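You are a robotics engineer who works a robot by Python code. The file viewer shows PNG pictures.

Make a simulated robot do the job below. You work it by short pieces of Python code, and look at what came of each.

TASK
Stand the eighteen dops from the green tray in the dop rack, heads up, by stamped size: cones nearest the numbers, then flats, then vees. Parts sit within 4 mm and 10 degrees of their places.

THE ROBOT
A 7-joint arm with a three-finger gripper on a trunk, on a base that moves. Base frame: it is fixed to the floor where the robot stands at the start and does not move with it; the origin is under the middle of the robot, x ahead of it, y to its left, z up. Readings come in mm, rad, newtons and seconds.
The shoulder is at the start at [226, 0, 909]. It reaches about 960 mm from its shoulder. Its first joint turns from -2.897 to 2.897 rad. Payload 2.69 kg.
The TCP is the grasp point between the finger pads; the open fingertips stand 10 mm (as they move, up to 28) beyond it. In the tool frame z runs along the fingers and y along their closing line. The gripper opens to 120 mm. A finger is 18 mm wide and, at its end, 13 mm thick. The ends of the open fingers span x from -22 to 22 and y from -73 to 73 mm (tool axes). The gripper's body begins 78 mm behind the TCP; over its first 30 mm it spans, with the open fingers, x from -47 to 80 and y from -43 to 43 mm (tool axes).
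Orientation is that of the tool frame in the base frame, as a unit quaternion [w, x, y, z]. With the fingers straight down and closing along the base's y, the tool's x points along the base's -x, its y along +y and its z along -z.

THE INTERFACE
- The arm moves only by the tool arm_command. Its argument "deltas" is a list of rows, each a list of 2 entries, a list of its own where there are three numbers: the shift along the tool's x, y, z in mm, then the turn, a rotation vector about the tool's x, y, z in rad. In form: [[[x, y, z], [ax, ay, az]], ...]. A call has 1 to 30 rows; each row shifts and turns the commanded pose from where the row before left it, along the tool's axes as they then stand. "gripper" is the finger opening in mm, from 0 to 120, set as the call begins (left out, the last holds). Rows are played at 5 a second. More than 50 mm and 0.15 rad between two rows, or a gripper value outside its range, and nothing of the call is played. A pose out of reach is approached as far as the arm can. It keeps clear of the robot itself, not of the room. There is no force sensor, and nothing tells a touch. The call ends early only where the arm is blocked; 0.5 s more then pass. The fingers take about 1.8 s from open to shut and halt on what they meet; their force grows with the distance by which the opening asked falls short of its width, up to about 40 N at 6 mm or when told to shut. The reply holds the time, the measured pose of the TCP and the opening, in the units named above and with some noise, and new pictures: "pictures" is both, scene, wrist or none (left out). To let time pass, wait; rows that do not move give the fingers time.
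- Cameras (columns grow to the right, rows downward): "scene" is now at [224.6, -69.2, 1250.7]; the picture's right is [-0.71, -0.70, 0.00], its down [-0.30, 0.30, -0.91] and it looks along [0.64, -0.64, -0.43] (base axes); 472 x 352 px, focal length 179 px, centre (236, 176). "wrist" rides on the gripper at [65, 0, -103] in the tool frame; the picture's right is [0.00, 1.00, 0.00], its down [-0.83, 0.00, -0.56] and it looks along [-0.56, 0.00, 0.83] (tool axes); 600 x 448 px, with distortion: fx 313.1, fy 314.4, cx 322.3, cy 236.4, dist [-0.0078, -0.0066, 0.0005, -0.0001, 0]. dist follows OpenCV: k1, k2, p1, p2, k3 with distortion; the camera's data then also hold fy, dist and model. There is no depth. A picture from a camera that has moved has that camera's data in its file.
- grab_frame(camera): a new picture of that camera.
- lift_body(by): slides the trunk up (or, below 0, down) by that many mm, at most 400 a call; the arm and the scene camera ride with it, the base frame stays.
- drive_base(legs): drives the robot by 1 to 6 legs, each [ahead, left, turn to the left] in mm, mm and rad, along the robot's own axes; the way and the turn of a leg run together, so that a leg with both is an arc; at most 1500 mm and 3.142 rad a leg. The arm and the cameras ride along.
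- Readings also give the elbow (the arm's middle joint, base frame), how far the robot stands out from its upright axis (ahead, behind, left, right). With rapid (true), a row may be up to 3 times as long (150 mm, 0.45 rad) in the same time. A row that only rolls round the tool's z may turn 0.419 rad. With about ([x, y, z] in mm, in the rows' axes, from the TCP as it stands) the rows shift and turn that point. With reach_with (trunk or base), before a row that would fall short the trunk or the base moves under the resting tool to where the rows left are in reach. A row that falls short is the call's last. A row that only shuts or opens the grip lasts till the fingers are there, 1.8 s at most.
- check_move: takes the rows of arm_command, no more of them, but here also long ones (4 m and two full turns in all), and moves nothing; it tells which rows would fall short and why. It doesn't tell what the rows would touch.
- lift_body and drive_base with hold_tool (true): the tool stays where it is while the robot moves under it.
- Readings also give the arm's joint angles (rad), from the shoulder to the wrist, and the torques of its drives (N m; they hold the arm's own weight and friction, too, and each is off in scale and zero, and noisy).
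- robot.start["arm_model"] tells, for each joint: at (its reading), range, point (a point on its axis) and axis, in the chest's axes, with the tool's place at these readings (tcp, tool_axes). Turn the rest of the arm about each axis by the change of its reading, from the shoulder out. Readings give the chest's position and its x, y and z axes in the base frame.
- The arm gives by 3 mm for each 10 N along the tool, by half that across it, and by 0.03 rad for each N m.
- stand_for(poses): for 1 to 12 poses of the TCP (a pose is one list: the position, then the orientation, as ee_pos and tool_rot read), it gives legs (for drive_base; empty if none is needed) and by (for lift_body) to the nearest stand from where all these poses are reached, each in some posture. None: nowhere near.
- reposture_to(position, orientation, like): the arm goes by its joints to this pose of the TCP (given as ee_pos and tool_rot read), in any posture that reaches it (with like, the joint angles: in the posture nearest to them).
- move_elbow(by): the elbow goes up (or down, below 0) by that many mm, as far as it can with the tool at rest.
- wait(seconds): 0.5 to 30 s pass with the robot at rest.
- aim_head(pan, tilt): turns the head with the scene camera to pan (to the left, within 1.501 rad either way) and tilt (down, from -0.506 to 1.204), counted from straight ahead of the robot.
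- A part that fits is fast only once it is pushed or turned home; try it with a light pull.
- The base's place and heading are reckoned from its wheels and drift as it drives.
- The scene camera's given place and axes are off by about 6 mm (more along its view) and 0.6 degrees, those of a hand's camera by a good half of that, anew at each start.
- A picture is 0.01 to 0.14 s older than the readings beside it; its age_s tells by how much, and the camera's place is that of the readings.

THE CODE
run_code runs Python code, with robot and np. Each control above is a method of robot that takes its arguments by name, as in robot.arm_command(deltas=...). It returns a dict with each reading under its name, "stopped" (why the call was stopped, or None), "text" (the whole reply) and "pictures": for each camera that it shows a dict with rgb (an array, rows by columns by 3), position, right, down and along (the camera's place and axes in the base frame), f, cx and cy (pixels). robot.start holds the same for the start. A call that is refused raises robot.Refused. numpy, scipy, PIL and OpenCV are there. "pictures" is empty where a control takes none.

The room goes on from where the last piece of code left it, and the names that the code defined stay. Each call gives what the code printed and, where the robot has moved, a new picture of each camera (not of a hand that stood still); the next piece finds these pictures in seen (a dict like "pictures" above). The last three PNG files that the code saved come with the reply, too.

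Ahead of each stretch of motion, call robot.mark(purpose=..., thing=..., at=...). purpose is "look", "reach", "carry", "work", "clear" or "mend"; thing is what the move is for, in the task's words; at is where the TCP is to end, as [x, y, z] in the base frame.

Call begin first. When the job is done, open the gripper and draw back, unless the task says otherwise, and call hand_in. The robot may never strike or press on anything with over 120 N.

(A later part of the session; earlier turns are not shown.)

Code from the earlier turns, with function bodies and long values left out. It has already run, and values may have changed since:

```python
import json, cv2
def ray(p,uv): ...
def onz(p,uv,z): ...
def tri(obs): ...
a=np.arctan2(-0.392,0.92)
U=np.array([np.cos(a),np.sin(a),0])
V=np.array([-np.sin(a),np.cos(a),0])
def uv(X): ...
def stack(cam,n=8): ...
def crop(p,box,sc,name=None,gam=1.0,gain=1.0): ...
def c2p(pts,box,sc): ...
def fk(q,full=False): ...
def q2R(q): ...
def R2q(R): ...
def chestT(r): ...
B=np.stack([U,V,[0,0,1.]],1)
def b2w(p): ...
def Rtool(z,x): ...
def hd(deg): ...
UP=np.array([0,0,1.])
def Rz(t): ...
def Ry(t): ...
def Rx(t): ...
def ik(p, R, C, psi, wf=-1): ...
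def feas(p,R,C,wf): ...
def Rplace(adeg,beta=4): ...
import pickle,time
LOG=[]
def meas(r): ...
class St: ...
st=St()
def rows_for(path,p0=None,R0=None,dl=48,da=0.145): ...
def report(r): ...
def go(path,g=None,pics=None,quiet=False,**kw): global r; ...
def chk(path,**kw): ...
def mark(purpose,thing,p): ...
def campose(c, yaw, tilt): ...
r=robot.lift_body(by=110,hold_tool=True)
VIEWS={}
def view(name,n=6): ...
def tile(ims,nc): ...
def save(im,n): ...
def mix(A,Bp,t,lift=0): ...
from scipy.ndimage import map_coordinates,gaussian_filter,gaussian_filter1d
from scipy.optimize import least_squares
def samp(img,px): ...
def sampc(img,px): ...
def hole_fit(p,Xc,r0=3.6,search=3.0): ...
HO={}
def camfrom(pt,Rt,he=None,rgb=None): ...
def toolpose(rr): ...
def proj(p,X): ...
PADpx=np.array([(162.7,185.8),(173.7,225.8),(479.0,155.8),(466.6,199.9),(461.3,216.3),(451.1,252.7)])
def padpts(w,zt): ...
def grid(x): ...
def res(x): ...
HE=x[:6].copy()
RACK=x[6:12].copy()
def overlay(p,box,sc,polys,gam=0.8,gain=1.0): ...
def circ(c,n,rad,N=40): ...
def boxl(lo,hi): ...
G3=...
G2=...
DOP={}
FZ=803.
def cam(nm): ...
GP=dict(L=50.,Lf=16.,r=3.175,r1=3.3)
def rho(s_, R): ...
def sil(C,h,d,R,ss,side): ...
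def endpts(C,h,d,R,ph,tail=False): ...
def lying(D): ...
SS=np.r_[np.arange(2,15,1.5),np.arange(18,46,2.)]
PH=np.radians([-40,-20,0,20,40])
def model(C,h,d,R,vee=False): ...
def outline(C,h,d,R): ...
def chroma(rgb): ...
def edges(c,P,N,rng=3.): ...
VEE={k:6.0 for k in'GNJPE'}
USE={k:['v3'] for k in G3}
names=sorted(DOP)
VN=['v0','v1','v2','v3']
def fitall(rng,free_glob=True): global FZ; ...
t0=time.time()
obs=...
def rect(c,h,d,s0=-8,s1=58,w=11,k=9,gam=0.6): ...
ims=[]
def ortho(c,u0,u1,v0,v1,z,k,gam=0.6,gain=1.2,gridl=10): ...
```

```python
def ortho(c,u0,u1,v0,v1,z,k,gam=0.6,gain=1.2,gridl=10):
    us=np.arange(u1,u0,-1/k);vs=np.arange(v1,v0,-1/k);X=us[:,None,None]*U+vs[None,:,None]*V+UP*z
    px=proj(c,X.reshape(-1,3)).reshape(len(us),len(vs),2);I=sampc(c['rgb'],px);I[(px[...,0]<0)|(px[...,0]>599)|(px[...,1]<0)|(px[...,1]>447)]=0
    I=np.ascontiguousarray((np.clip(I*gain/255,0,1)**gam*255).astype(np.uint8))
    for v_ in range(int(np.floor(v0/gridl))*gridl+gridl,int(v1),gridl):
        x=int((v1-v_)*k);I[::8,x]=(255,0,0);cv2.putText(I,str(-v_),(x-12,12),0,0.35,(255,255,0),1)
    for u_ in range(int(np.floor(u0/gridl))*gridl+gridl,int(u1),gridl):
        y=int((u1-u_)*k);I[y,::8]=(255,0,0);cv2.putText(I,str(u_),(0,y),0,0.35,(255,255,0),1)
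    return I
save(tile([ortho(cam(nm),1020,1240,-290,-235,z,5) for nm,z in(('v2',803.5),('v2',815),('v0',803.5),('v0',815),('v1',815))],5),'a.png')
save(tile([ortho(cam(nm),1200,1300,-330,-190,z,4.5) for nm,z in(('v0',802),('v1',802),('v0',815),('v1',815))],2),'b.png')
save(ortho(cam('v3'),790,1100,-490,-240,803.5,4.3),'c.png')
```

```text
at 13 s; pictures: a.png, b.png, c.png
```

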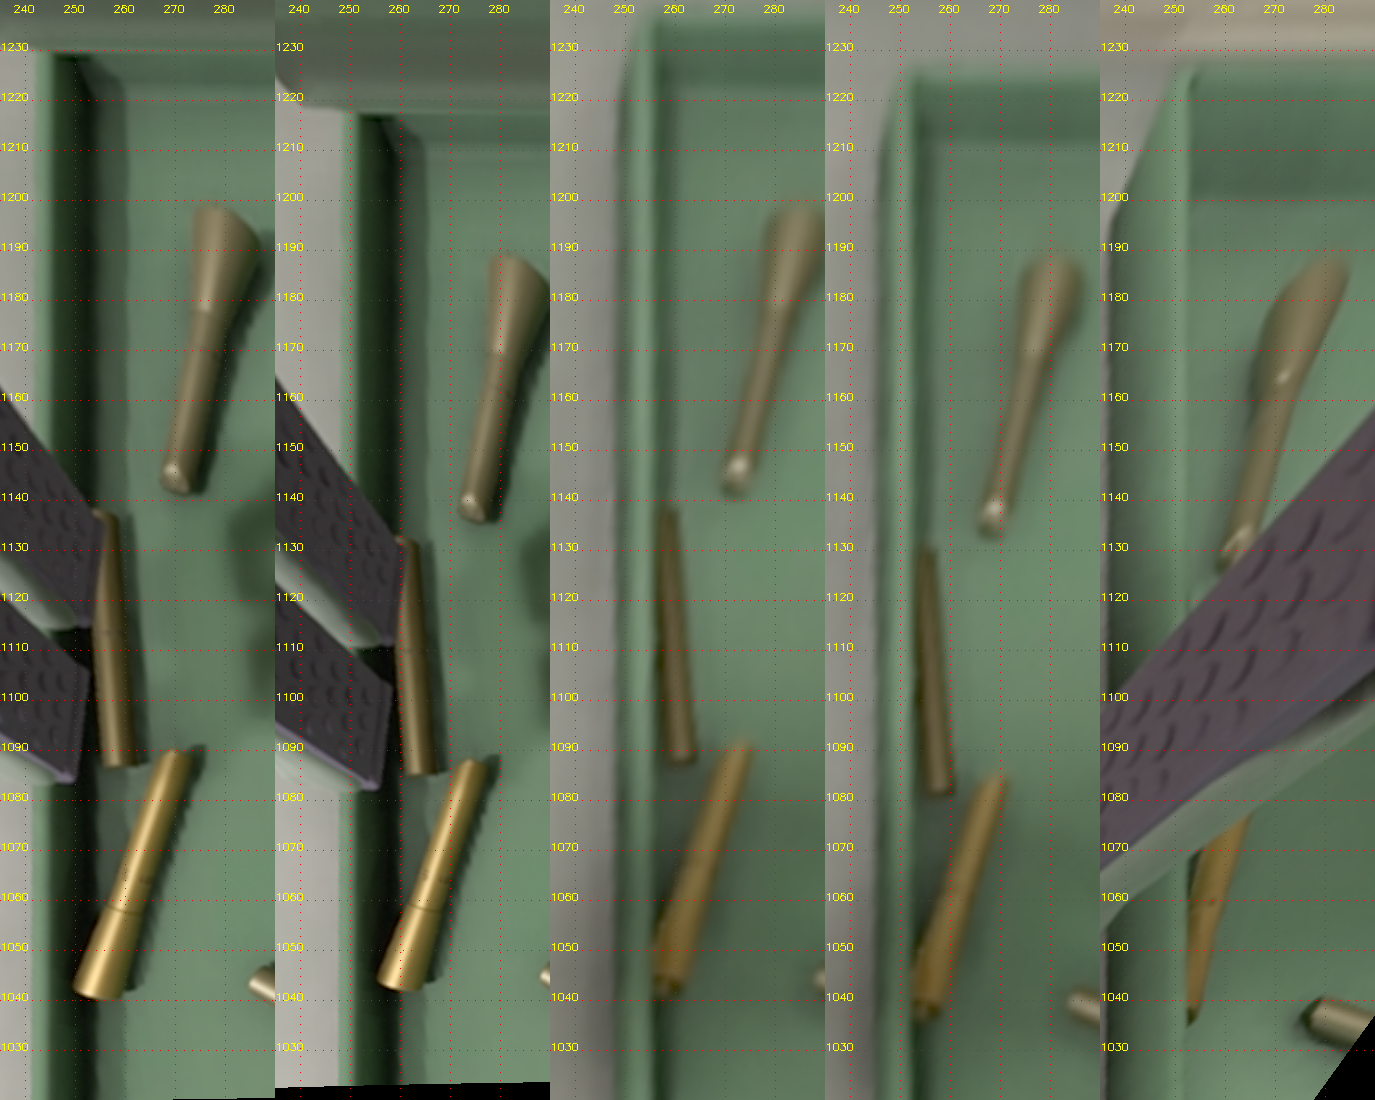

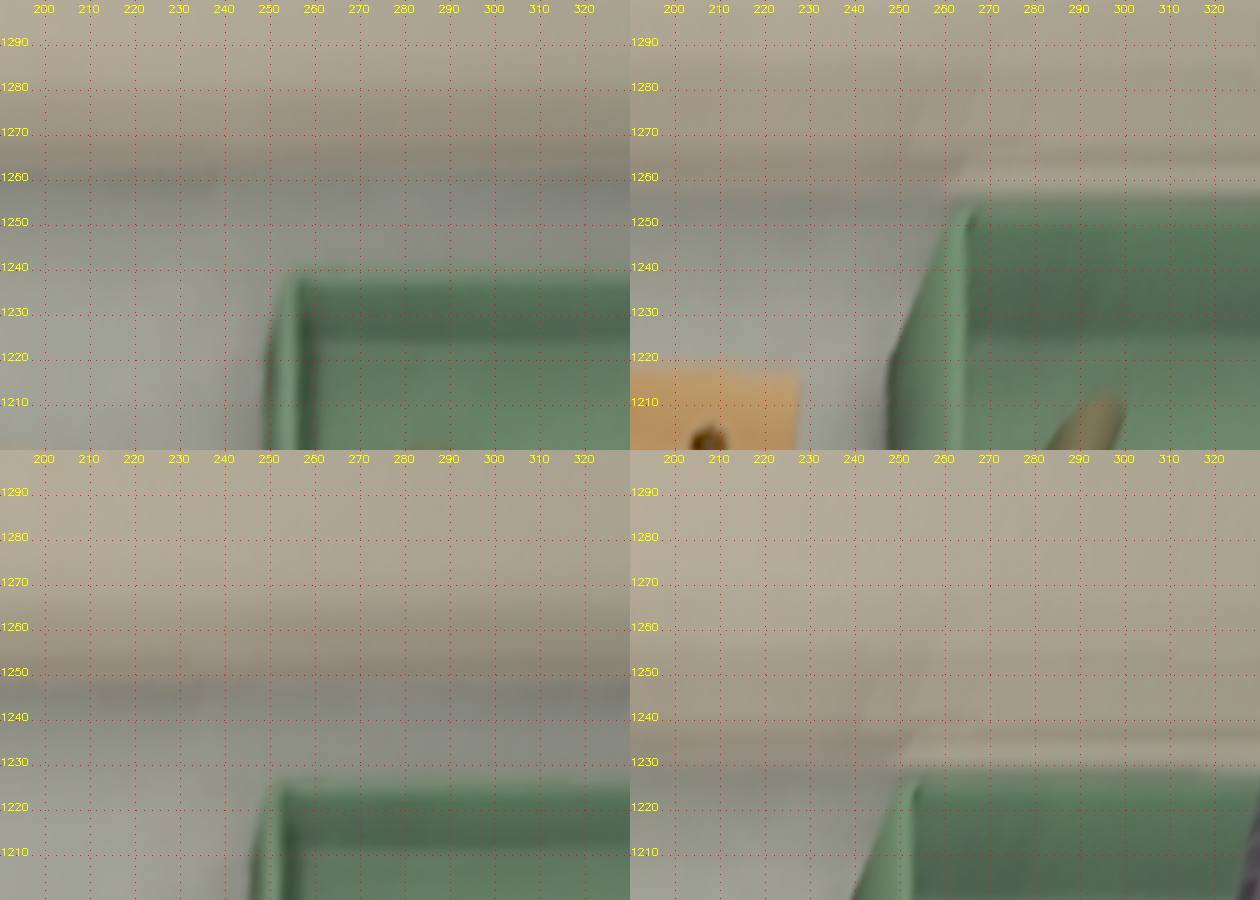

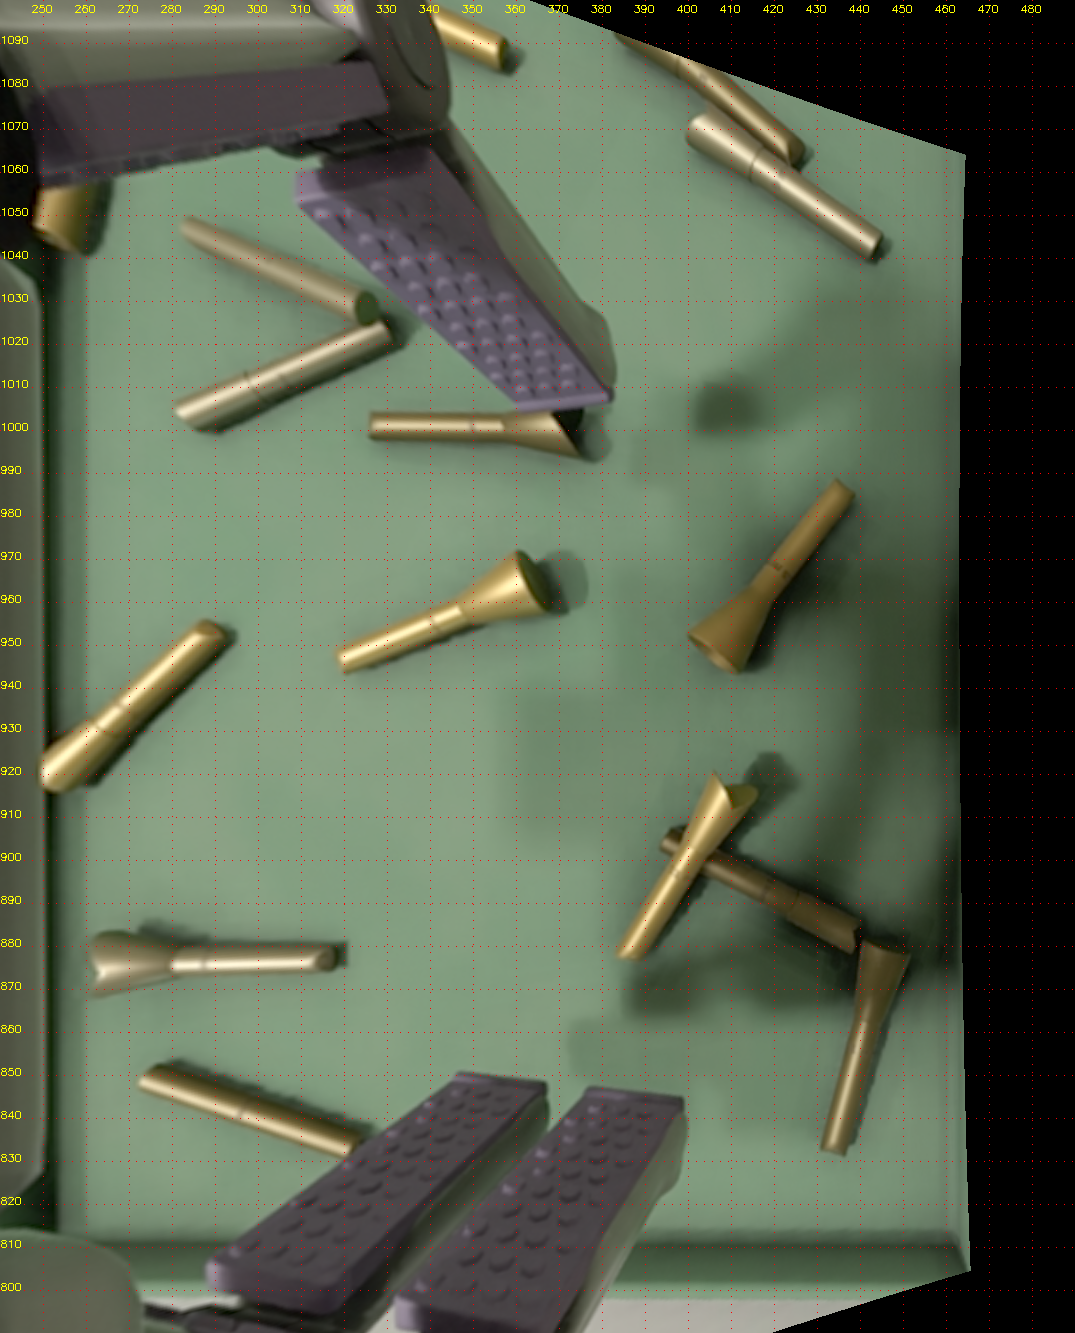

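```python
C=chestT(r)
def swivel(rr):
    C=chestT(rr);T,pp,aa=fk(rr['joint angles'],True);Sh=np.array([100.,0,0]);W=pp[5]-Sh;n=W/np.linalg.norm(W);e1=UP-n*n[2];e1/=np.linalg.norm(e1);e2=np.cross(e1,n);E=pp[3]-Sh
    return np.degrees(np.arctan2(E@e2,E@e1))
print([round(swivel(l[2])) for l in LOG],round(swivel(VIEWS['v0']['r'])))
def hole(col,row,rk=None):   # col 0 = size 15 ... 5 = size 6.4 ; row 0 = cones ... 2 = vees
    return grid(RACK if rk is None else rk)[row*7+col]
for psi in(-80,-65,-50):
    print('psi',psi)
    for th,col,row in((-30,0,2),(-30,0,0),(-30,3,2),(-15,3,2),(-15,5,2),(0,5,0),(-40,0,0)):
        R=Rplace(th,5);p=hole(col,row)+UP*28-R[:,2]*22;print('  place',th,col,row,ik(p,R,C,np.radians(psi)).round(2))
for k in names:
    h,d=lying(DOP[k]);R=Rtool(-UP,d);print(k,round(np.degrees(np.arctan2(d@V,d@U))),ik(h-14*d+UP*22,R,C,np.radians(-70)).round(2))
```

```text
[-85, -88, -81] -88
psi -80
  place -30 0 2 [ 0.6   1.53 -1.94  1.99  0.03 -1.92 -1.2 ]
  place -30 0 0 [ 0.6   1.54 -1.98  2.16  0.03 -2.07 -1.15]
  place -30 3 2 [ 0.38  1.52 -1.92  1.85  0.1  -1.98 -1.18]
  place -15 3 2 [ 0.56  1.53 -1.95  2.03 -0.06 -1.74 -1.23]
  place -15 5 2 [ 0.41  1.53 -1.93  1.93 -0.01 -1.79 -1.22]
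  place 0 5 0 [ 0.6   1.54 -2.    2.22 -0.17 -1.66 -1.24]
  place -40 0 0 [ 0.49  1.53 -1.95  2.03  0.16 -2.21 -1.09]
psi -65
  place -30 0 2 [ 0.5   1.73 -2.09  1.99  0.24 -1.89 -0.97]
  place -30 0 0 [ 0.5   1.75 -2.11  2.16  0.28 -2.04 -0.89]
  place -30 3 2 [ 0.29  1.71 -2.08  1.85  0.34 -1.94 -0.96]
  place -15 3 2 [ 0.46  1.73 -2.09  2.03  0.12 -1.74 -1.  ]
  place -15 5 2 [ 0.32  1.72 -2.08  1.93  0.19 -1.77 -1.  ]
  place 0 5 0 [ 0.49  1.75 -2.12  2.22 -0.03 -1.68 -1.01]
  place -40 0 0 [ 0.4   1.73 -2.09  2.03  0.45 -2.14 -0.84]
psi -50
  place -30 0 2 [ 0.37  1.91 -2.27  1.99  0.45 -1.81 -0.75]
  place -30 0 0 [ 0.36  1.93 -2.27  2.16  0.5  -1.95 -0.66]
  place -30 3 2 [ 0.17  1.89 -2.26  1.85  0.56 -1.85 -0.76]
  place -15 3 2 [ 0.33  1.92 -2.27  2.03  0.29 -1.69 -0.78]
  place -15 5 2 [ 0.2   1.9  -2.26  1.93  0.37 -1.71 -0.79]
  place 0 5 0 [ 0.34  1.94 -2.28  2.22  0.11 -1.67 -0.77]
  place -40 0 0 [ 0.26  1.92 -2.27  2.03  0.69 -2.02 -0.62]
A -13 [ 0.67  1.83 -1.82  1.21  1.9  -1.44 -2.42]
B -22 [ 0.81  1.82 -1.83  1.18  1.9  -1.44 -2.43]
C -176 [ 0.84  1.87 -1.77  1.58  1.88 -1.38  0.62]
D 162 [ 0.94  1.89 -1.73  1.76  1.87 -1.36  1.09]
E 65 [ 0.94  1.87 -1.77  1.55  1.88 -1.39  2.57]
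F 50 [ 1.07  1.87 -1.77  1.54  1.88 -1.39  2.71]
G 55 [ 1.16  1.88 -1.76  1.62  1.87 -1.38  2.6 ]
H -115 [ 1.1   1.9  -1.71  1.83  1.86 -1.35 -0.45]
I 114 [ 1.12  1.91 -1.7   1.93  1.85 -1.34  1.92]
J -92 [ 1.25  1.91 -1.7   1.91  1.85 -1.35 -0.92]
K -69 [ 1.33  1.92 -1.66  2.05  1.85 -1.33 -1.25]
L 142 [ 1.42  1.92 -1.68  1.98  1.85 -1.34  1.18]
M 134 [ 1.22  1.93 -1.62  2.21  1.84 -1.32  1.77]
N -32 [ 1.56  1.95 -1.61  2.16  1.87 -1.34 -2.01]
O -118 [ 1.62  1.93 -1.64  2.17  1.84 -1.32 -0.57]
P 90 [ 1.37  1.94 -1.58  2.36  1.84 -1.31  2.53]
Q 71 [ 1.46  1.95 -1.55  2.45  1.83 -1.3   2.86]
R -14 [ 1.71  1.94 -1.62  2.21  1.84 -1.32 -2.43]
at 13 s; pictures: none, as the robot has not moved
```

```python
def sstep(t,a=0.,b=1.): x=np.clip((t-a)/(b-a),0,1);return x*x*(3-2*x)
def sample(f,dl=45,da=0.143,ease=True):
    ts=np.linspace(0,1,241);P=[f(t) for t in ts]
    c=np.r_[0,np.cumsum([max(np.linalg.norm(b[0]-a_[0])/dl,np.arccos(np.clip((np.trace(a_[1].T@b[1])-1)/2,-1,1))/da) for a_,b in zip(P[:-1],P[1:])])]
    n=int(np.ceil(c[-1]+1.0)) if ease else int(np.ceil(c[-1]));w=np.ones(max(n,1))
    if ease and n>=3: w[0]=0.6;w[-1]=0.4
    k=np.cumsum(w)/w.sum()*c[-1]
    return [f(t) for t in np.interp(k,c,ts)[:-1]]+[f(1.)]
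def decomp(R):
    # R = swing(z from straight down) * vertical tool with heading h
    z=R[:,2];ax=np.cross(-UP,z);sn=np.linalg.norm(ax);sw=ax/sn*np.arctan2(sn,-z[2]) if sn>1e-9 else np.zeros(3)
    x=cv2.Rodrigues(-sw)[0]@R[:,0];return sw,np.degrees(np.arctan2(x@V,x@U))
def compose(sw,h): return cv2.Rodrigues(np.array(sw,float))[0]@Rtool(-UP,hd(h))
def hwrap(h): return (h-30)%360+30    # heading winding that joint 7 allows
def handpts(w,zt=26,dop=False):
    def bx(lo,hi): return np.array([[x,y,z] for x in(lo[0],hi[0]) for y in(lo[1],hi[1]) for z in(lo[2],hi[2])],float)
    o=[bx((-22,w/2,-20),(22,w/2+13,zt)),bx((-9,-w/2-13,-20),(9,-w/2,zt)),bx((-26,-43,-135),(26,43,-78)),bx((-47,-12,-130),(-26,12,-98)),bx((45,-16,-130),(90,16,-88))]
    t=np.arange(12)*np.pi/6
    o+=[np.c_[rr*np.cos(t),rr*np.sin(t),0*t+z] for rr,z in((42,-170),(54,-235),(40,-272))]
    if dop:o.append(np.array([[-40,0,zt-3.]]))
    return np.vstack(o)
def clear(path,w,dop=False):
    Hp=handpts(w,dop=dop);X=np.array([(Hp@x[1].T+x[0])@B for x in path])
    print('lowest z per row',X[:,:,2].min(1).round(0),' max u',X[:,:,0].max().round(0))
def swing(A,Bp,hA=None,hB=None,lift=15):
    sa,ha=decomp(A[1]);sb,hb=decomp(Bp[1]);ha=hwrap(ha) if hA is None else hA;hb=hwrap(hb) if hB is None else hB
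    def f(t): return A[0]+(Bp[0]-A[0])*sstep(t,0,0.9)+UP*lift*np.sin(np.pi*t),compose(sa+(sb-sa)*t,ha+(hb-ha)*t)
    return sample(f)
def grasp_pose(k,c=38,delta=1.5,zt=25,up=0,lat=0,dyaw=0):
    h,d=lying(DOP[k]);dh=Rz(np.radians(dyaw))@(d*[1,1,0]);dh/=np.linalg.norm(dh);dl=np.radians(delta)
    R=Rtool(-UP*np.cos(dl)-dh*np.sin(dl),dh);g=h-d*(GP['L']-c)+R[:,1]*lat
    tip=np.r_[g[:2],FZ+up+22*abs(np.sin(dl))];return tip-R[:,2]*zt,R
for k,ds in dict(E=-2.5,G=2.5,N=2.5,J=0,P=0,O=1.5,R=1.5).items(): h,d=lying(DOP[k]);DOP[k]['h']=h+d*ds
for k,dm in dict(E=6.4,C=6.4,Q=6.4,O=7.5,H=7.5,I=7.5,G=9,D=9,M=9,N=11,F=11,R=11,J=13,A=13,B=13,P=15,K=15,L=15).items(): DOP[k]['R']=dm/2
GP['Lf']=18.
pre=grasp_pose('E',up=20);path=swing((st.p,st.R),pre);clear(path,16);chk(path)
mark('reach','6.4 vee dop',grasp_pose('E')[0])
go(path,g=16);p=view('E_pre',10)
c=cam('E_pre');save(overlay(c,(230,90,410,300),6,outline(c['position'],*lying(DOP['E']),3.2),0.7),'a.png')
```

```text
lowest z per row [822. 823. 824. 826. 828. 829. 831. 832. 833. 834. 835. 836. 836. 836. 836. 835. 834. 834. 833. 832. 830. 829. 828. 826. 825. 823. 823.]  max u 1157.0
27 rows: every row is in reach
t 18.3 stop None uvz [1100.7 -325.8  849.9] err [-0.  -2.2  0.8] fk [-0.  -1.   1.3] rot [-0.41 -0.01 -0.11] w 15.9
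   q [0.934, 1.862, -1.703, 1.534, 1.85, -1.475, 2.585] elbow [ 779. -486. 1117.] trunk [-596.0, 17.0] tq [0.16, 19.95, 10.48, -2.26, 0.03, 0.1, -0.16]
at 18 s; pictures: scene, wrist, a.png
```

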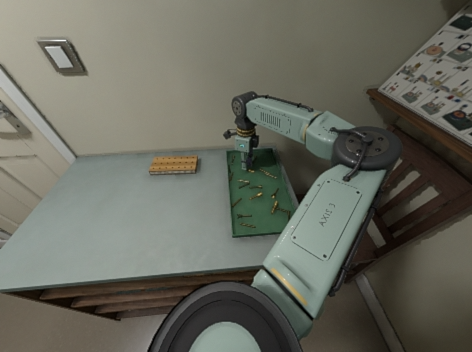

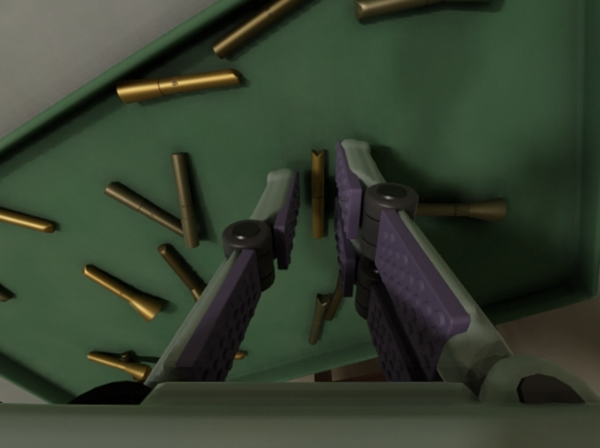

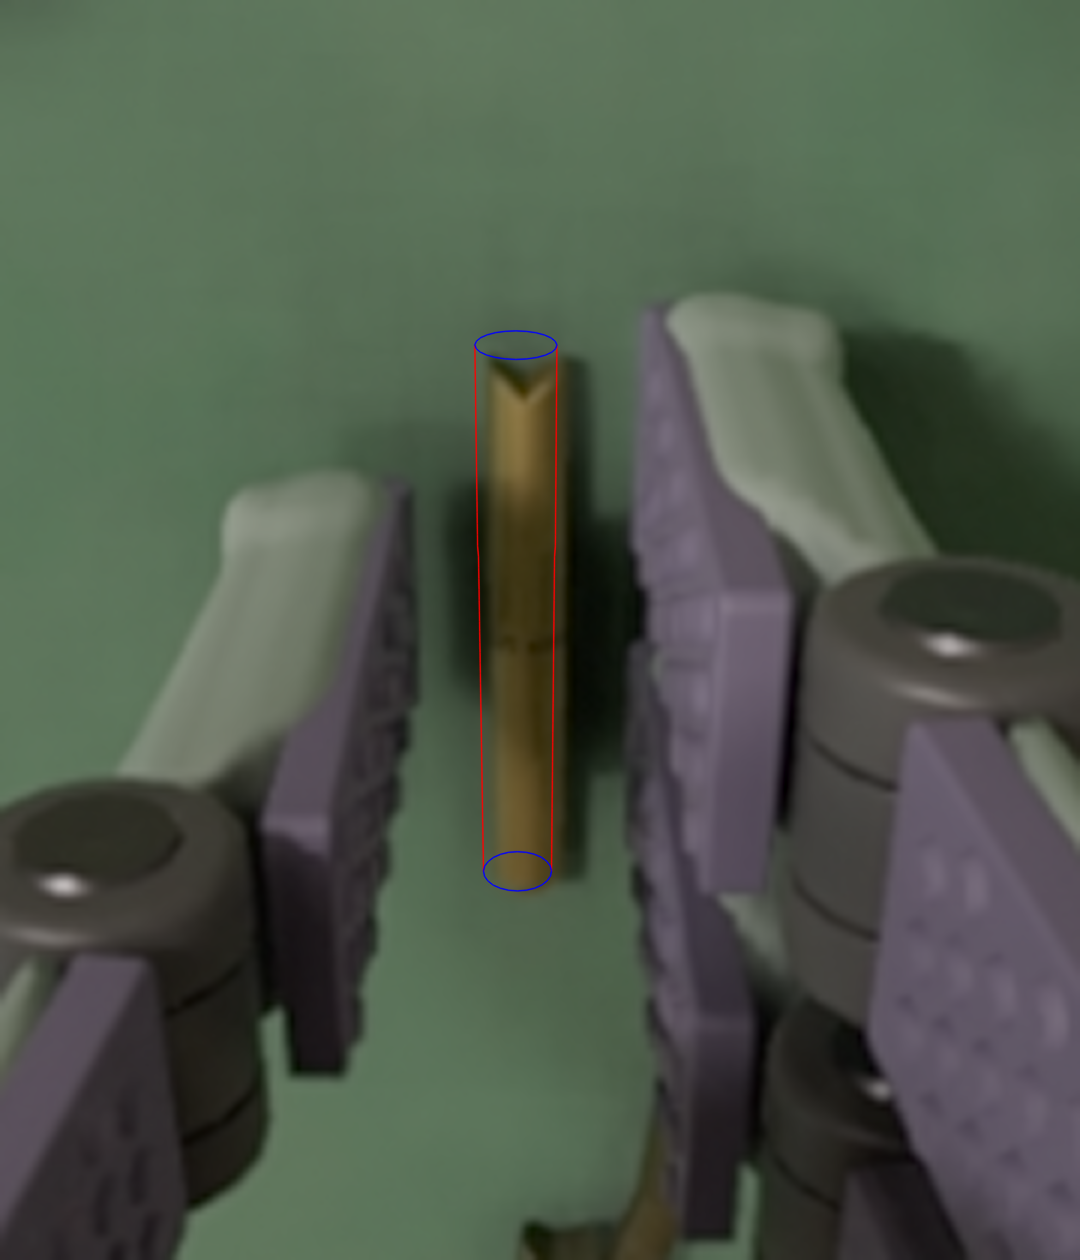

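```python
ct=lambda:camfrom(np.zeros(3),np.eye(3))
def onx(px,x):
    c=ct();d=ray(c,px);return c['position']+d*((x-c['position'][0])/d[:,:1])
print('open ',onx(PADpx[2],22),onx(PADpx[0],9))
print('tips',onx(c2p((643,301),(230,90),6),22),onx(c2p((412,480),(230,90),6),9))
print('pad rear',onx(c2p((722,592),(230,90),6),22),onx(c2p((330,822),(230,90),6),9),onx(c2p((700,890),(230,90),6),4),onx(c2p((345,1077),(230,90),6),-9),onx(c2p((688,1238),(230,90),6),-22))
c=cam('E_pre');vis=lambda c,h:(h-c['position'])@c['along']>0.55*np.linalg.norm(h-c['position'])
save(overlay(c,(0,0,600,400),2.6,sum([outline(c['position'],*lying(DOP[k]),DOP[k]['R']) for k in names if vis(c,lying(DOP[k])[0])],[]),0.7),'a.png')
Sc=stack('scene',12);rr=r;Cc=chestT(rr);T=Cc@fk(rr['joint angles']);tw=lambda X:X@T[:3,:3].T+T[:3,3]
save(overlay(Sc,(205,90,285,185),12,[(tw(boxl((-26,-43,-135),(26,43,-78))),(255,255,0)),(tw(boxl((45,-16,-130),(90,16,-88))),(255,0,255))]),'b.png')
ims=[]
for k in 'DCHIMBF':
    I=rect(c,*lying(DOP[k]),k=8);cv2.putText(I,k,(4,22),0,0.8,(255,255,255),2);ims.append(I)
save(tile(ims,2),'c.png')
```

```text
open  [[22.    59.766  9.702]] [[  9.    -59.975  10.376]]
tips [[22.     8.149 27.708]] [[ 9.    -8.199 27.528]]
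pad rear [[ 22.      9.966 -18.756]] [[  9.     -9.703 -19.025]] [[  4.      9.882 -17.778]] [[ -9.     -9.999 -17.933]] [[-22.     10.472 -17.642]]
at 18 s; pictures: a.png, b.png, c.png
```

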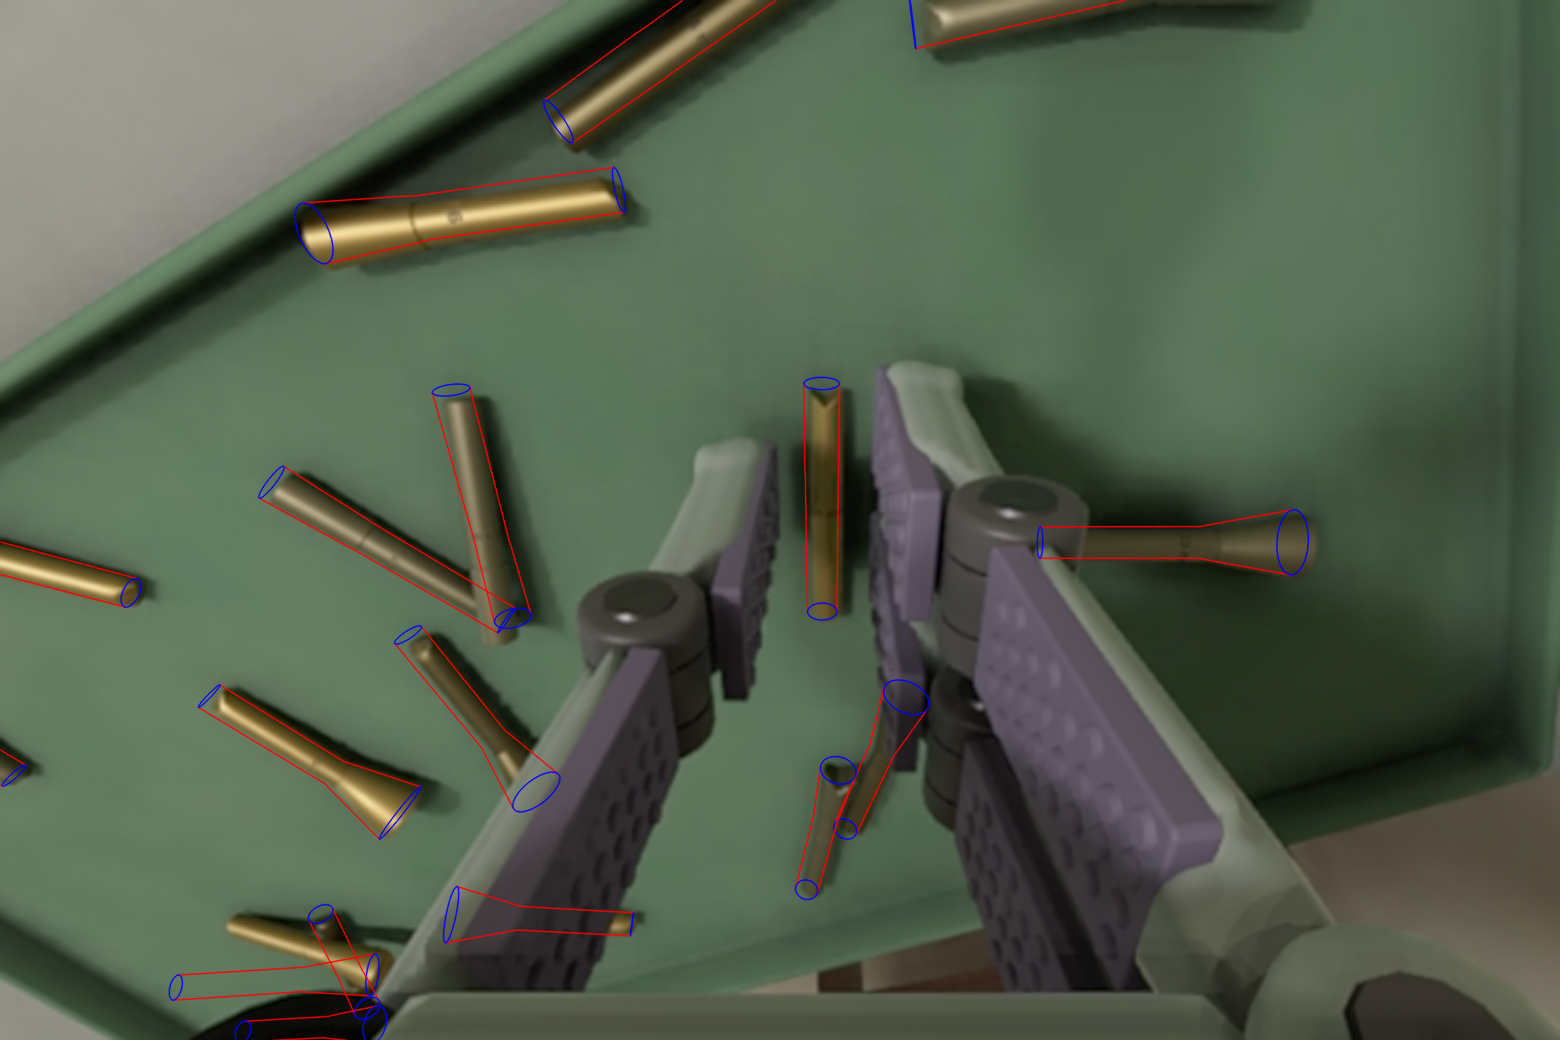

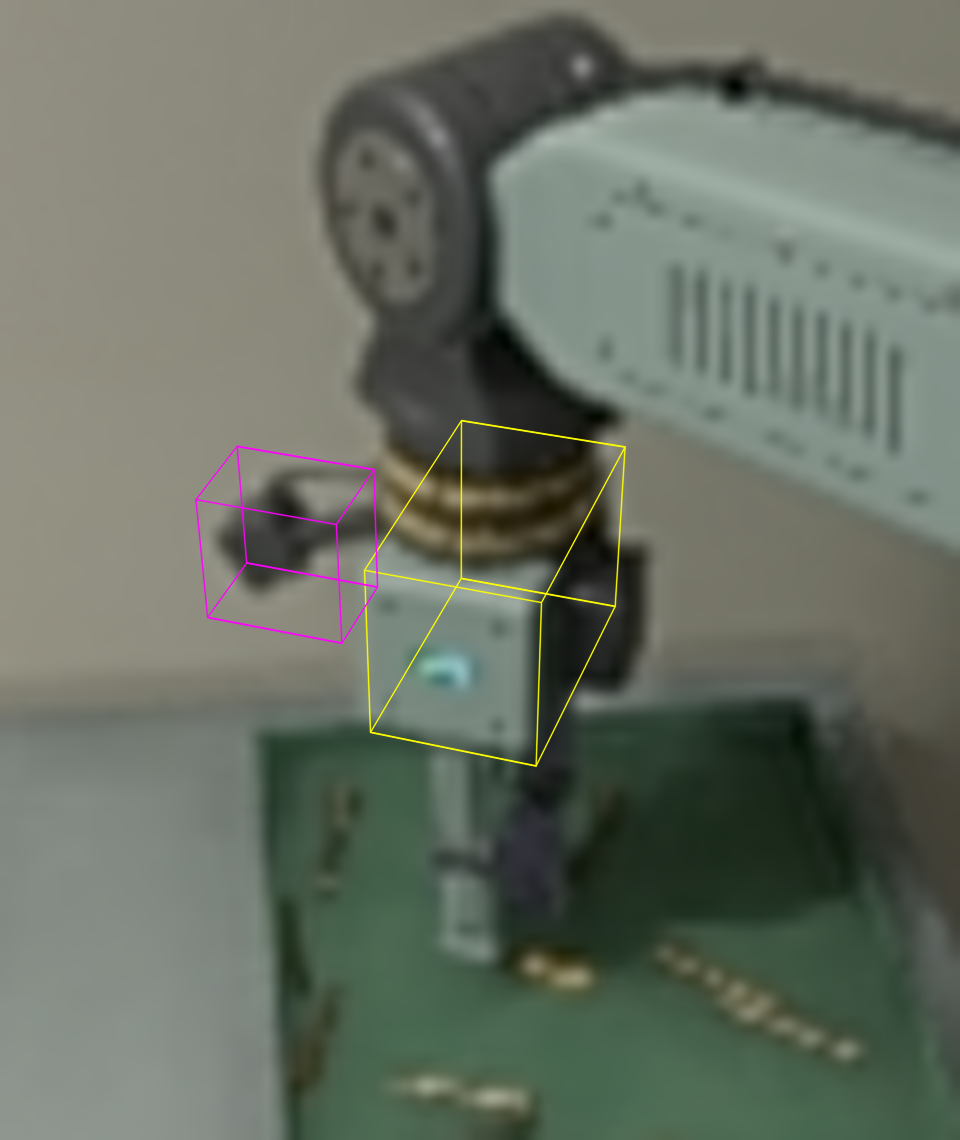

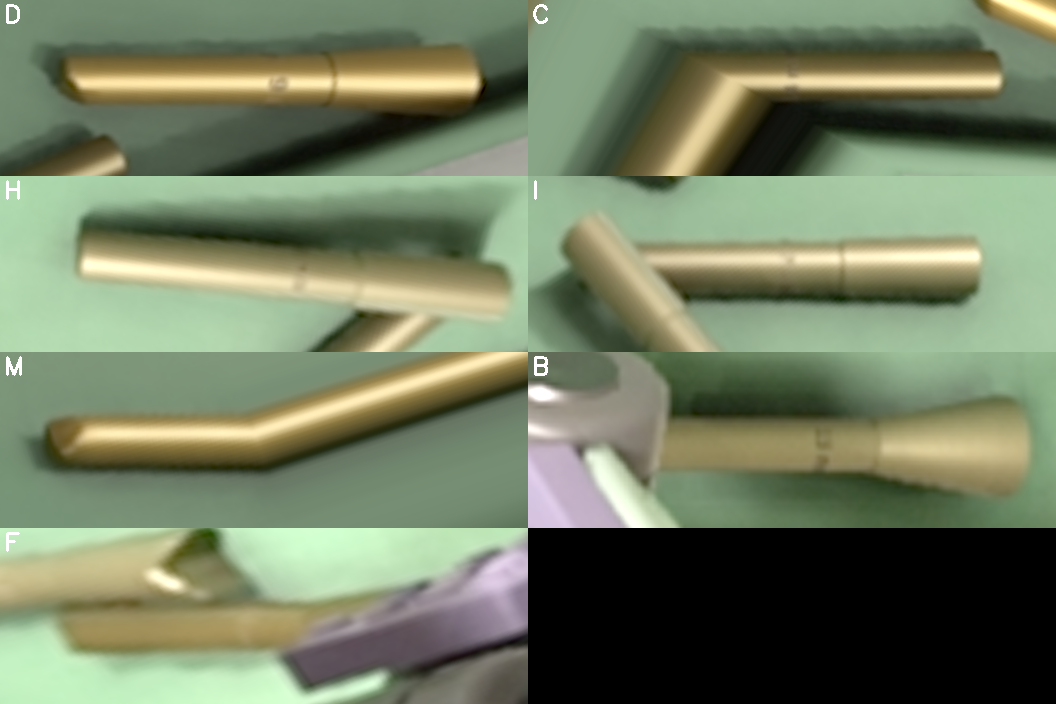

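```python
from scipy.sparse import lil_matrix
USE['H']=['v2','v3','E_pre']
for k in 'DCIBEKJMA':
    if 'E_pre' not in USE[k]:USE[k]=USE[k]+['E_pre']
DOP['H'].update(dz=4.5,dg=0.09);DOP['H']['h']=b2w([1025.5,-329.5,0]);DOP['N'].update(dz=6,dg=0.12,h=b2w([917,-411,0]))
FREE=set('HN')
for k in names:
    if k not in FREE:DOP[k]['dz']=0;DOP[k]['dg']=0
for k in'GNJPEO':VEE[k]=6.0
HOLES={nm:(np.where(HO[nm][:,5]<0.3)[0],HO[nm][HO[nm][:,5]<0.3,:2]) for nm in HO}
def ba(rng,nfev=12):
    VN=sorted(set(sum(USE.values(),[]))|set(HOLES));ks=[k for k in names if USE.get(k)]
    cams={nm:cam(nm) for nm in VN};obs=[]
    for k in ks:
        h,d=lying(DOP[k])
        for nm in USE[k]:
            P,N=model(cams[nm]['position'],h,d,DOP[k]['R'],VEE.get(k,False));e,n,ok=edges(cams[nm],P,N,rng*(0.6 if nm=='v0' else 1));obs.append((k,nm,e,n,ok))
    iv={nm:16+6*i for i,nm in enumerate(VN)};ik_={k:16+6*len(VN)+5*i for i,k in enumerate(ks)};TP={nm:toolpose(VIEWS[nm]['r']) for nm in VN}
    def unpack(x):
        global FZ
        FZ=x[0]
        for nm in VN:VIEWS[nm]['d']=x[iv[nm]:iv[nm]+6].copy()
        for k in ks:y=x[ik_[k]:ik_[k]+5];DOP[k].update(h=np.r_[y[:2],0],yaw=y[2],dz=y[3],dg=y[4])
    def blocks(x):
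        unpack(x);he=x[1:7];G=grid(x[7:13]);gl=list(range(16))
        o=[(np.r_[he[:3]/3.5,he[3:]/0.006,(x[13]-60)/0.5,(x[14]-10)/0.4,x[15]/0.5,(x[11]-26)/0.03,(x[12]-30)/0.03,((proj(camfrom(np.zeros(3),np.eye(3),he),padpts(x[13],x[14]))-PADpx)/0.6).ravel()],gl)];cs={}
        for nm in VN:
            pt,Rt=TP[nm];d=x[iv[nm]:iv[nm]+6];cs[nm]=camfrom(pt+d[:3],Rt@cv2.Rodrigues(d[3:])[0],he);cv=list(range(iv[nm],iv[nm]+6));o.append((np.r_[d[:3]/0.45,d[3:]/0.0012],cv))
            if nm in HOLES:o.append((((proj(cs[nm],G[HOLES[nm][0]])-HOLES[nm][1])/0.12).ravel(),gl+cv))
        for k in ks:
            i=ik_[k];y=x[i:i+5];fr=k in FREE;r_=3.175
            o.append((np.r_[(y[3]-50*y[4])/0.3 if fr else y[3]/0.02,(y[4]-x0[i+4]*fr)/(0.03 if fr else 0.0005),(y[:2]-x0[i:i+2])/2],list(range(i,i+5))))
        for k,nm,e,n,ok in obs:
            h,d=lying(DOP[k]);P,_=model(cs[nm]['position'],h,d,DOP[k]['R'],VEE.get(k,False));q=(((proj(cs[nm],P)-e)*n).sum(1)[ok]+x[15])/0.5
            o.append((0.6*np.sign(q)*np.sqrt(np.log1p(q*q)),gl+list(range(iv[nm],iv[nm]+6))+list(range(ik_[k],ik_[k]+5))))
        return o
    x0=np.r_[FZ,HE,RACK,60,10,0,np.concatenate([VIEWS[nm].get('d',np.zeros(6)) for nm in VN]),np.concatenate([[*DOP[k]['h'][:2],DOP[k]['yaw'],DOP[k].get('dz',0),DOP[k].get('dg',0)] for k in ks])]
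    bl=blocks(x0);Sp=np.zeros((sum(len(b[0]) for b in bl),len(x0)),bool);i=0
    for b,cols in bl:Sp[i:i+len(b),cols]=1;i+=len(b)
    groups=[[j] for j in range(16)]+[[iv[nm]+j for nm in VN] for j in range(6)]+[[ik_[k]+j for k in ks] for j in range(5)]
    f=lambda x:np.concatenate([b[0] for b in blocks(x)])
    def jac(x):
        f0=f(x);J=np.zeros(Sp.shape)
        for g in groups:
            y=x.copy();y[g]+=1e-6;df=(f(y)-f0)/1e-6;J[:,g]=df[:,None]*Sp[:,g]
        return J
    so=least_squares(f,x0,jac,x_scale='jac',max_nfev=nfev);unpack(so.x);HE[:]=so.x[1:7];RACK[:]=so.x[7:13];sd=np.sqrt(np.diag(np.linalg.inv(so.jac.T@so.jac)))
    print(round(so.cost),'FZ %.2f +-%.2f'%(FZ,sd[0]),'he',HE[:3].round(2),np.degrees(HE[3:]).round(2),'rack',uv(RACK[:3])[0].round(2),RACK[3:],so.x[13:16])
    return so
for rng in(5,3,2):so=ba(rng)
for nm in VIEWS:print(nm,VIEWS[nm]['d'][:3].round(2),np.degrees(VIEWS[nm]['d'][3:]).round(2))
for k in 'HNE':h,d=lying(DOP[k]);print(k,uv(h),np.degrees(np.arcsin(d[2])))
c=cam('E_pre')
save(overlay(c,(0,0,600,400),2.6,sum([outline(c['position'],*lying(DOP[k]),DOP[k]['R']) for k in names if vis(c,lying(DOP[k])[0])],[]),0.7),'a.png')
```

```text
178 FZ 803.30 +-0.66 he [-3.66  1.22  0.99] [-0.07  0.47 -0.26] rack [1138.33 -116.15  824.6 ] [-0.068 26.005 30.004] [60.092 10.006 -0.073]
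170 FZ 803.10 +-0.66 he [-3.7   1.27  1.01] [-0.06  0.46 -0.25] rack [1138.36 -116.17  824.54] [-0.068 26.006 30.003] [60.083 10.017 -0.093]
157 FZ 803.05 +-0.66 he [-3.67  1.25  0.96] [-0.06  0.46 -0.25] rack [1138.31 -116.17  824.58] [-0.068 26.007 30.002] [60.104 10.011 -0.078]
v0 [ 0.03 -0.23 -0.42] [ 0.   -0.   -0.01]
v1 [ 0.04 -0.26  0.29] [-0.02 -0.01  0.  ]
v2 [ 0.23 -0.18  0.11] [ 0.   -0.01  0.  ]
v3 [-0.33 -0.24  0.05] [-0.   -0.02  0.02]
E_pre [ 0.07  0.92 -0.03] [-0.    0.03  0.01]
H [[1022.    -331.033  813.274]] 8.264851612749126
N [[ 914.353 -409.906  815.553]] 10.773009008423012
E [[1105.558 -313.712  806.249]] 0.02844191472304219
at 18 s; pictures: a.png
```

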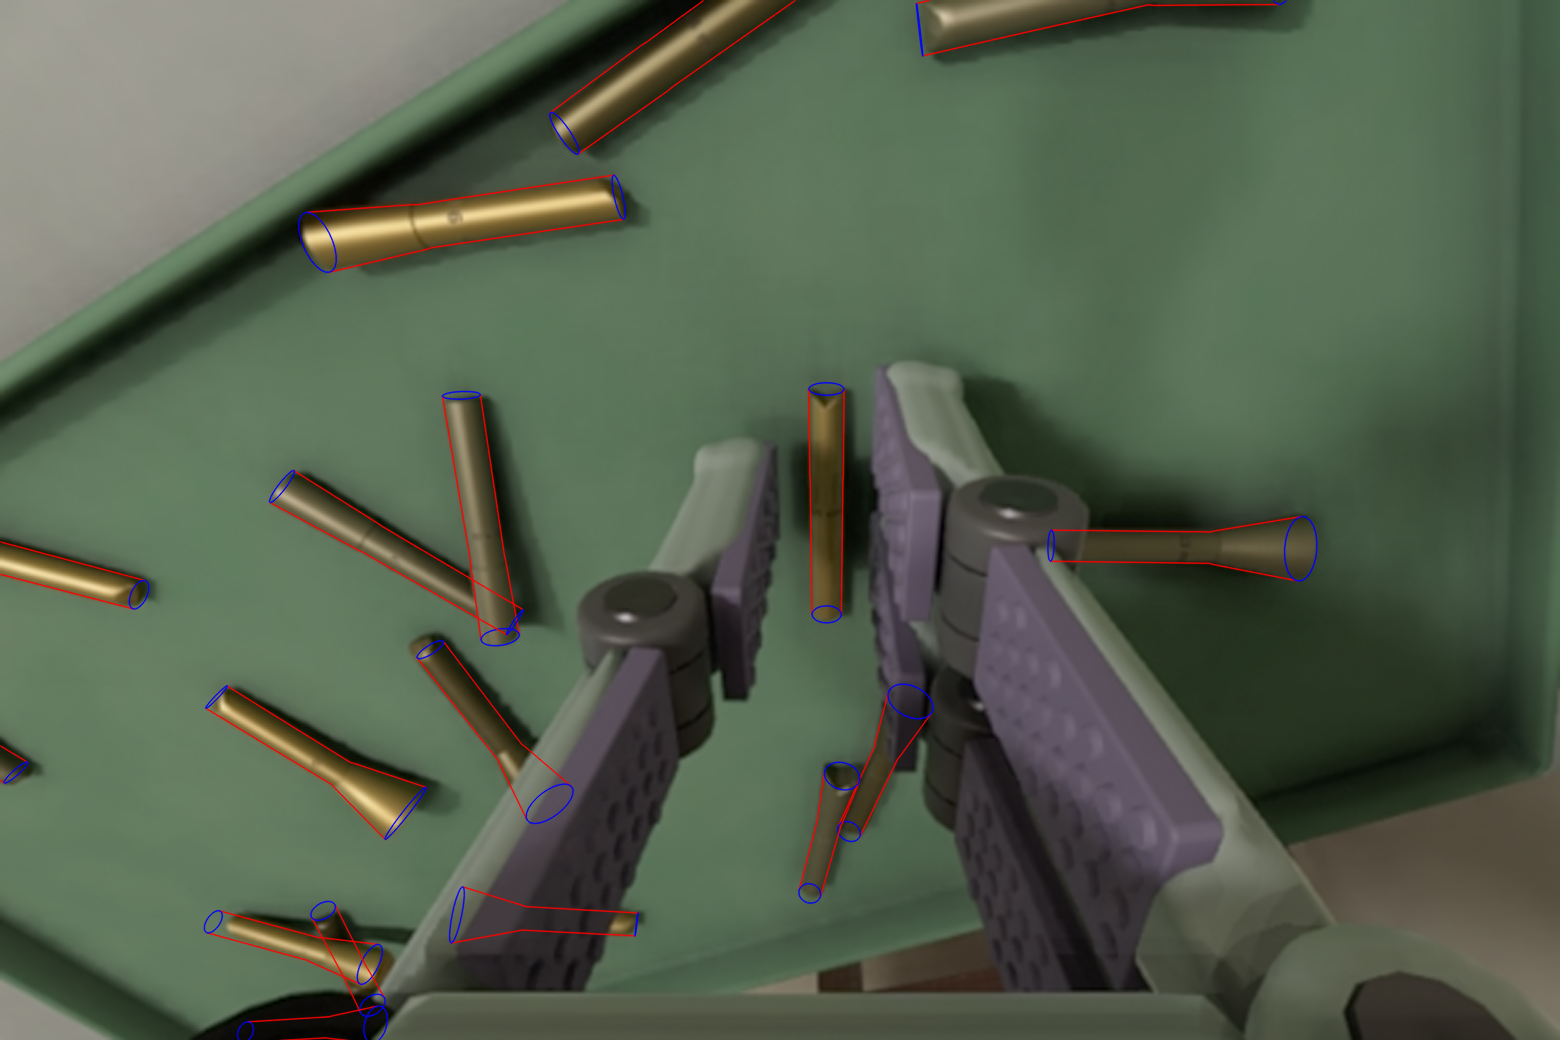

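```python
ZT=27.6
def fitlying(k,nm,rng=(4,2),axial=True):
    c=cam(nm);D=DOP[k]
    for g in rng:
        h,d=lying(D);P,N=model(c['position'],h,d,D['R'],VEE.get(k,False));e,n,ok=edges(c,P,N,g);x0=np.r_[D['h'][:2],D['yaw']]
        def f(x):
            D.update(h=np.r_[x[:2],0],yaw=x[2]);h,d=lying(D);P,_=model(c['position'],h,d,D['R'],VEE.get(k,False));q=((proj(c,P)-e)*n).sum(1)[ok]/0.5
            return np.r_[np.sign(q)*np.sqrt(np.log1p(q*q)),(x[:2]-x0[:2])@d[:2]/(1.0 if axial else 0.05),(x[:2]-x0[:2])/5]
        so=least_squares(f,x0,x_scale=[1,1,0.03]);f(so.x)
    print(k,'edges',ok.sum(),'cost %.1f'%so.cost,'head',uv(lying(D)[0])[0].round(1),'yaw %.1f'%np.degrees(D['yaw']-a))
def tooln(nm):
    p=VIEWS[nm];d=p.get('d',np.zeros(6));pt,Rt=toolpose(p['r']);return pt+d[:3],Rt@cv2.Rodrigues(d[3:])[0]
def intool(k,nm):
    pt,Rt=tooln(nm);h,d=lying(DOP[k]);ht=Rt.T@(h-pt);dt=Rt.T@d
    tips=(np.array([[22,0,ZT],[-22,0,ZT]])@Rt.T+pt)[:,2]-FZ
    print('in tool: head',ht.round(2),'tail',(ht-50*dt).round(2),'tips above floor',tips.round(2));return ht,dt
def showt(nm,h,d,R,name='a.png',box=(240,100,400,300),sc=6,extra=[],gain=1.2):
    c=camfrom(np.zeros(3),np.eye(3),None,VIEWS[nm]['rgb'])
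    save(np.hstack([crop(c,box,sc,None,0.7,gain),overlay(c,box,sc,outline(c['position'],h,d,R)+extra,0.7,gain)]),name)
g=grasp_pose('E',c=38,delta=1.5,zt=ZT,up=0.1);tp=g[0]+b2w([0,0.5,0])
go([(tp+UP*5,g[1]),(tp,g[1])]);view('E_g',10);fitlying('E','E_g',axial=False);ht,dt=intool('E','E_g');showt('E_g',ht,dt,3.2,box=(260,120,380,280))
```

```text
t 19.0 stop None uvz [1100.7 -323.7  832.5] err [-0.2 -0.2  1.2] fk [-0.  -1.9  0.5] rot [-0.3   0.04 -0.16] w 15.9
   q [0.932, 1.834, -1.721, 1.539, 1.824, -1.456, 2.588] elbow [ 783. -485. 1108.] trunk [-596.0, 17.0] tq [0.79, 18.68, 9.43, -1.68, -0.03, 0.02, -0.11]
E edges 39 cost 20.5 head [1105.3 -313.6  806.2] yaw 65.4
in tool: head [12.5  -0.49 25.58] tail [-37.48  -0.35  26.93] tips above floor [0.93 2.09]
at 19 s; pictures: scene, wrist, a.png
```

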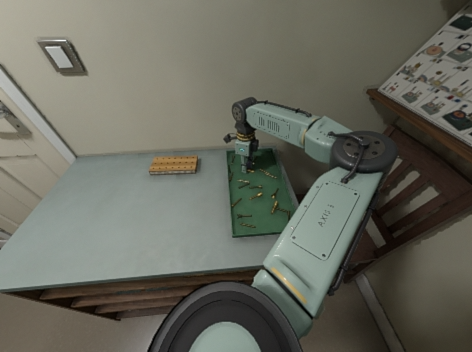

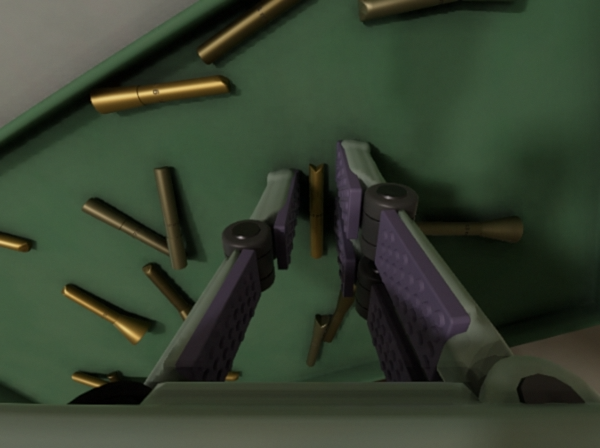

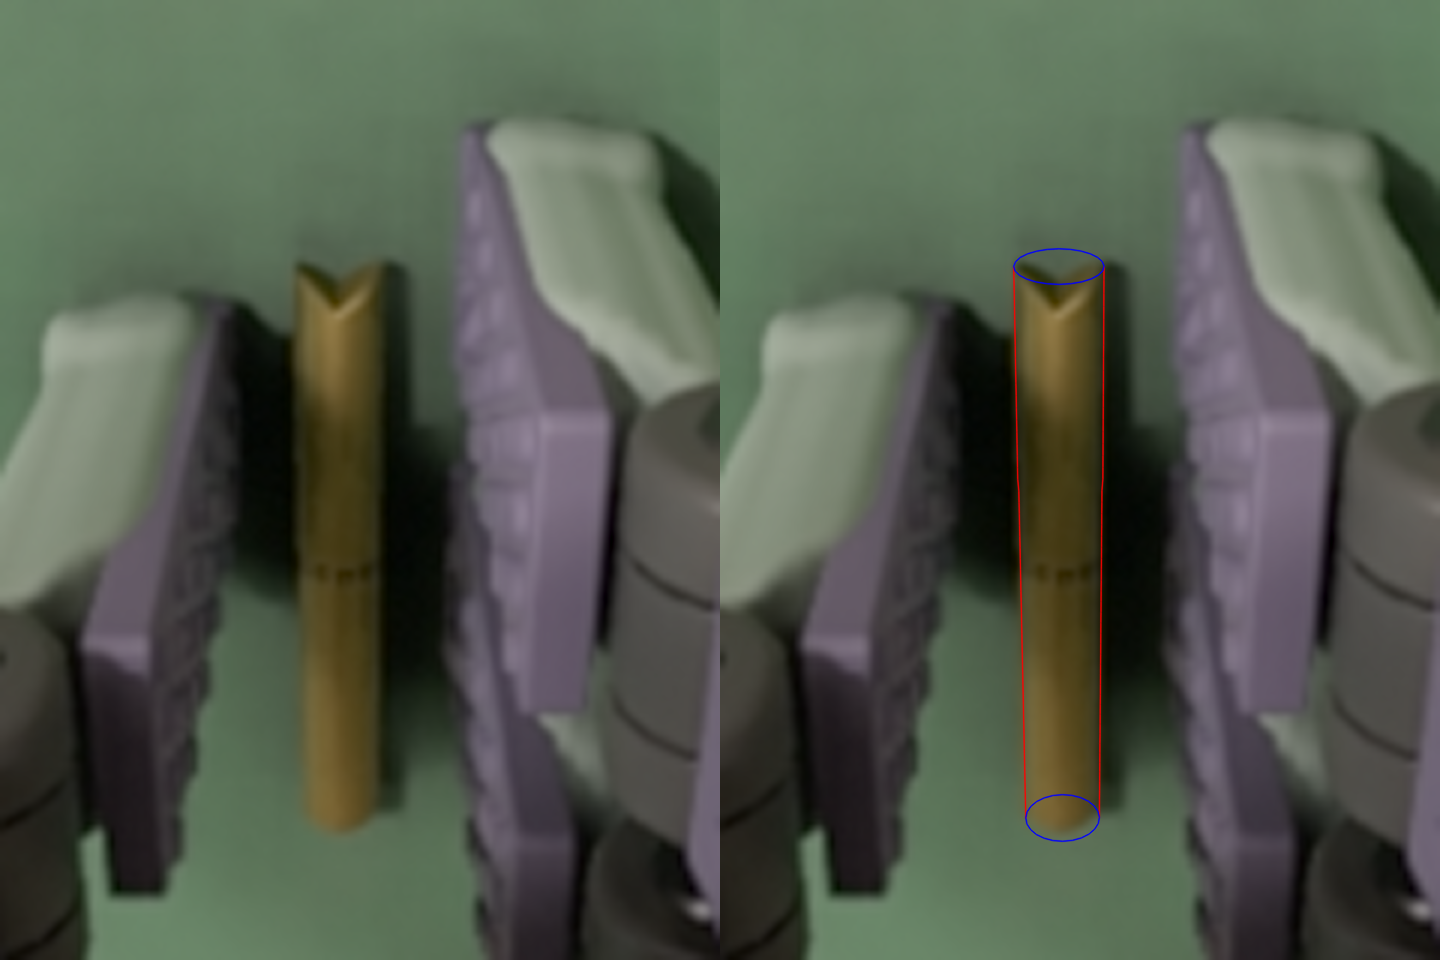

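```python
def grip(w,dp=None,n=1):
    return go([(st.p+(0 if dp is None else dp),st.R)]+[(st.p+(0 if dp is None else dp),st.R)]*n,g=w)
grip(0,-UP*1.3);view('E_c',10);ht,dt=intool('E','E_c');showt('E_c',ht,dt,3.2,box=(260,120,380,280))
```

```text
t 19.7 stop None uvz [1101.6 -323.3  831.7] err [0.8 0.2 1.7] fk [ 0.8 -2.1  1.5] rot [-0.34  0.14 -0.05] w 6.4
   q [0.932, 1.833, -1.721, 1.538, 1.822, -1.454, 2.588] elbow [ 784. -487. 1104.] trunk [-596.0, 17.0] tq [0.17, 19.18, 9.2, -1.13, 0.46, -0.52, -0.08]
in tool: head [12.   -1.31 25.05] tail [-37.98  -1.11  26.32] tips above floor [0.41 1.5 ]
at 20 s; pictures: scene, wrist, a.png
```

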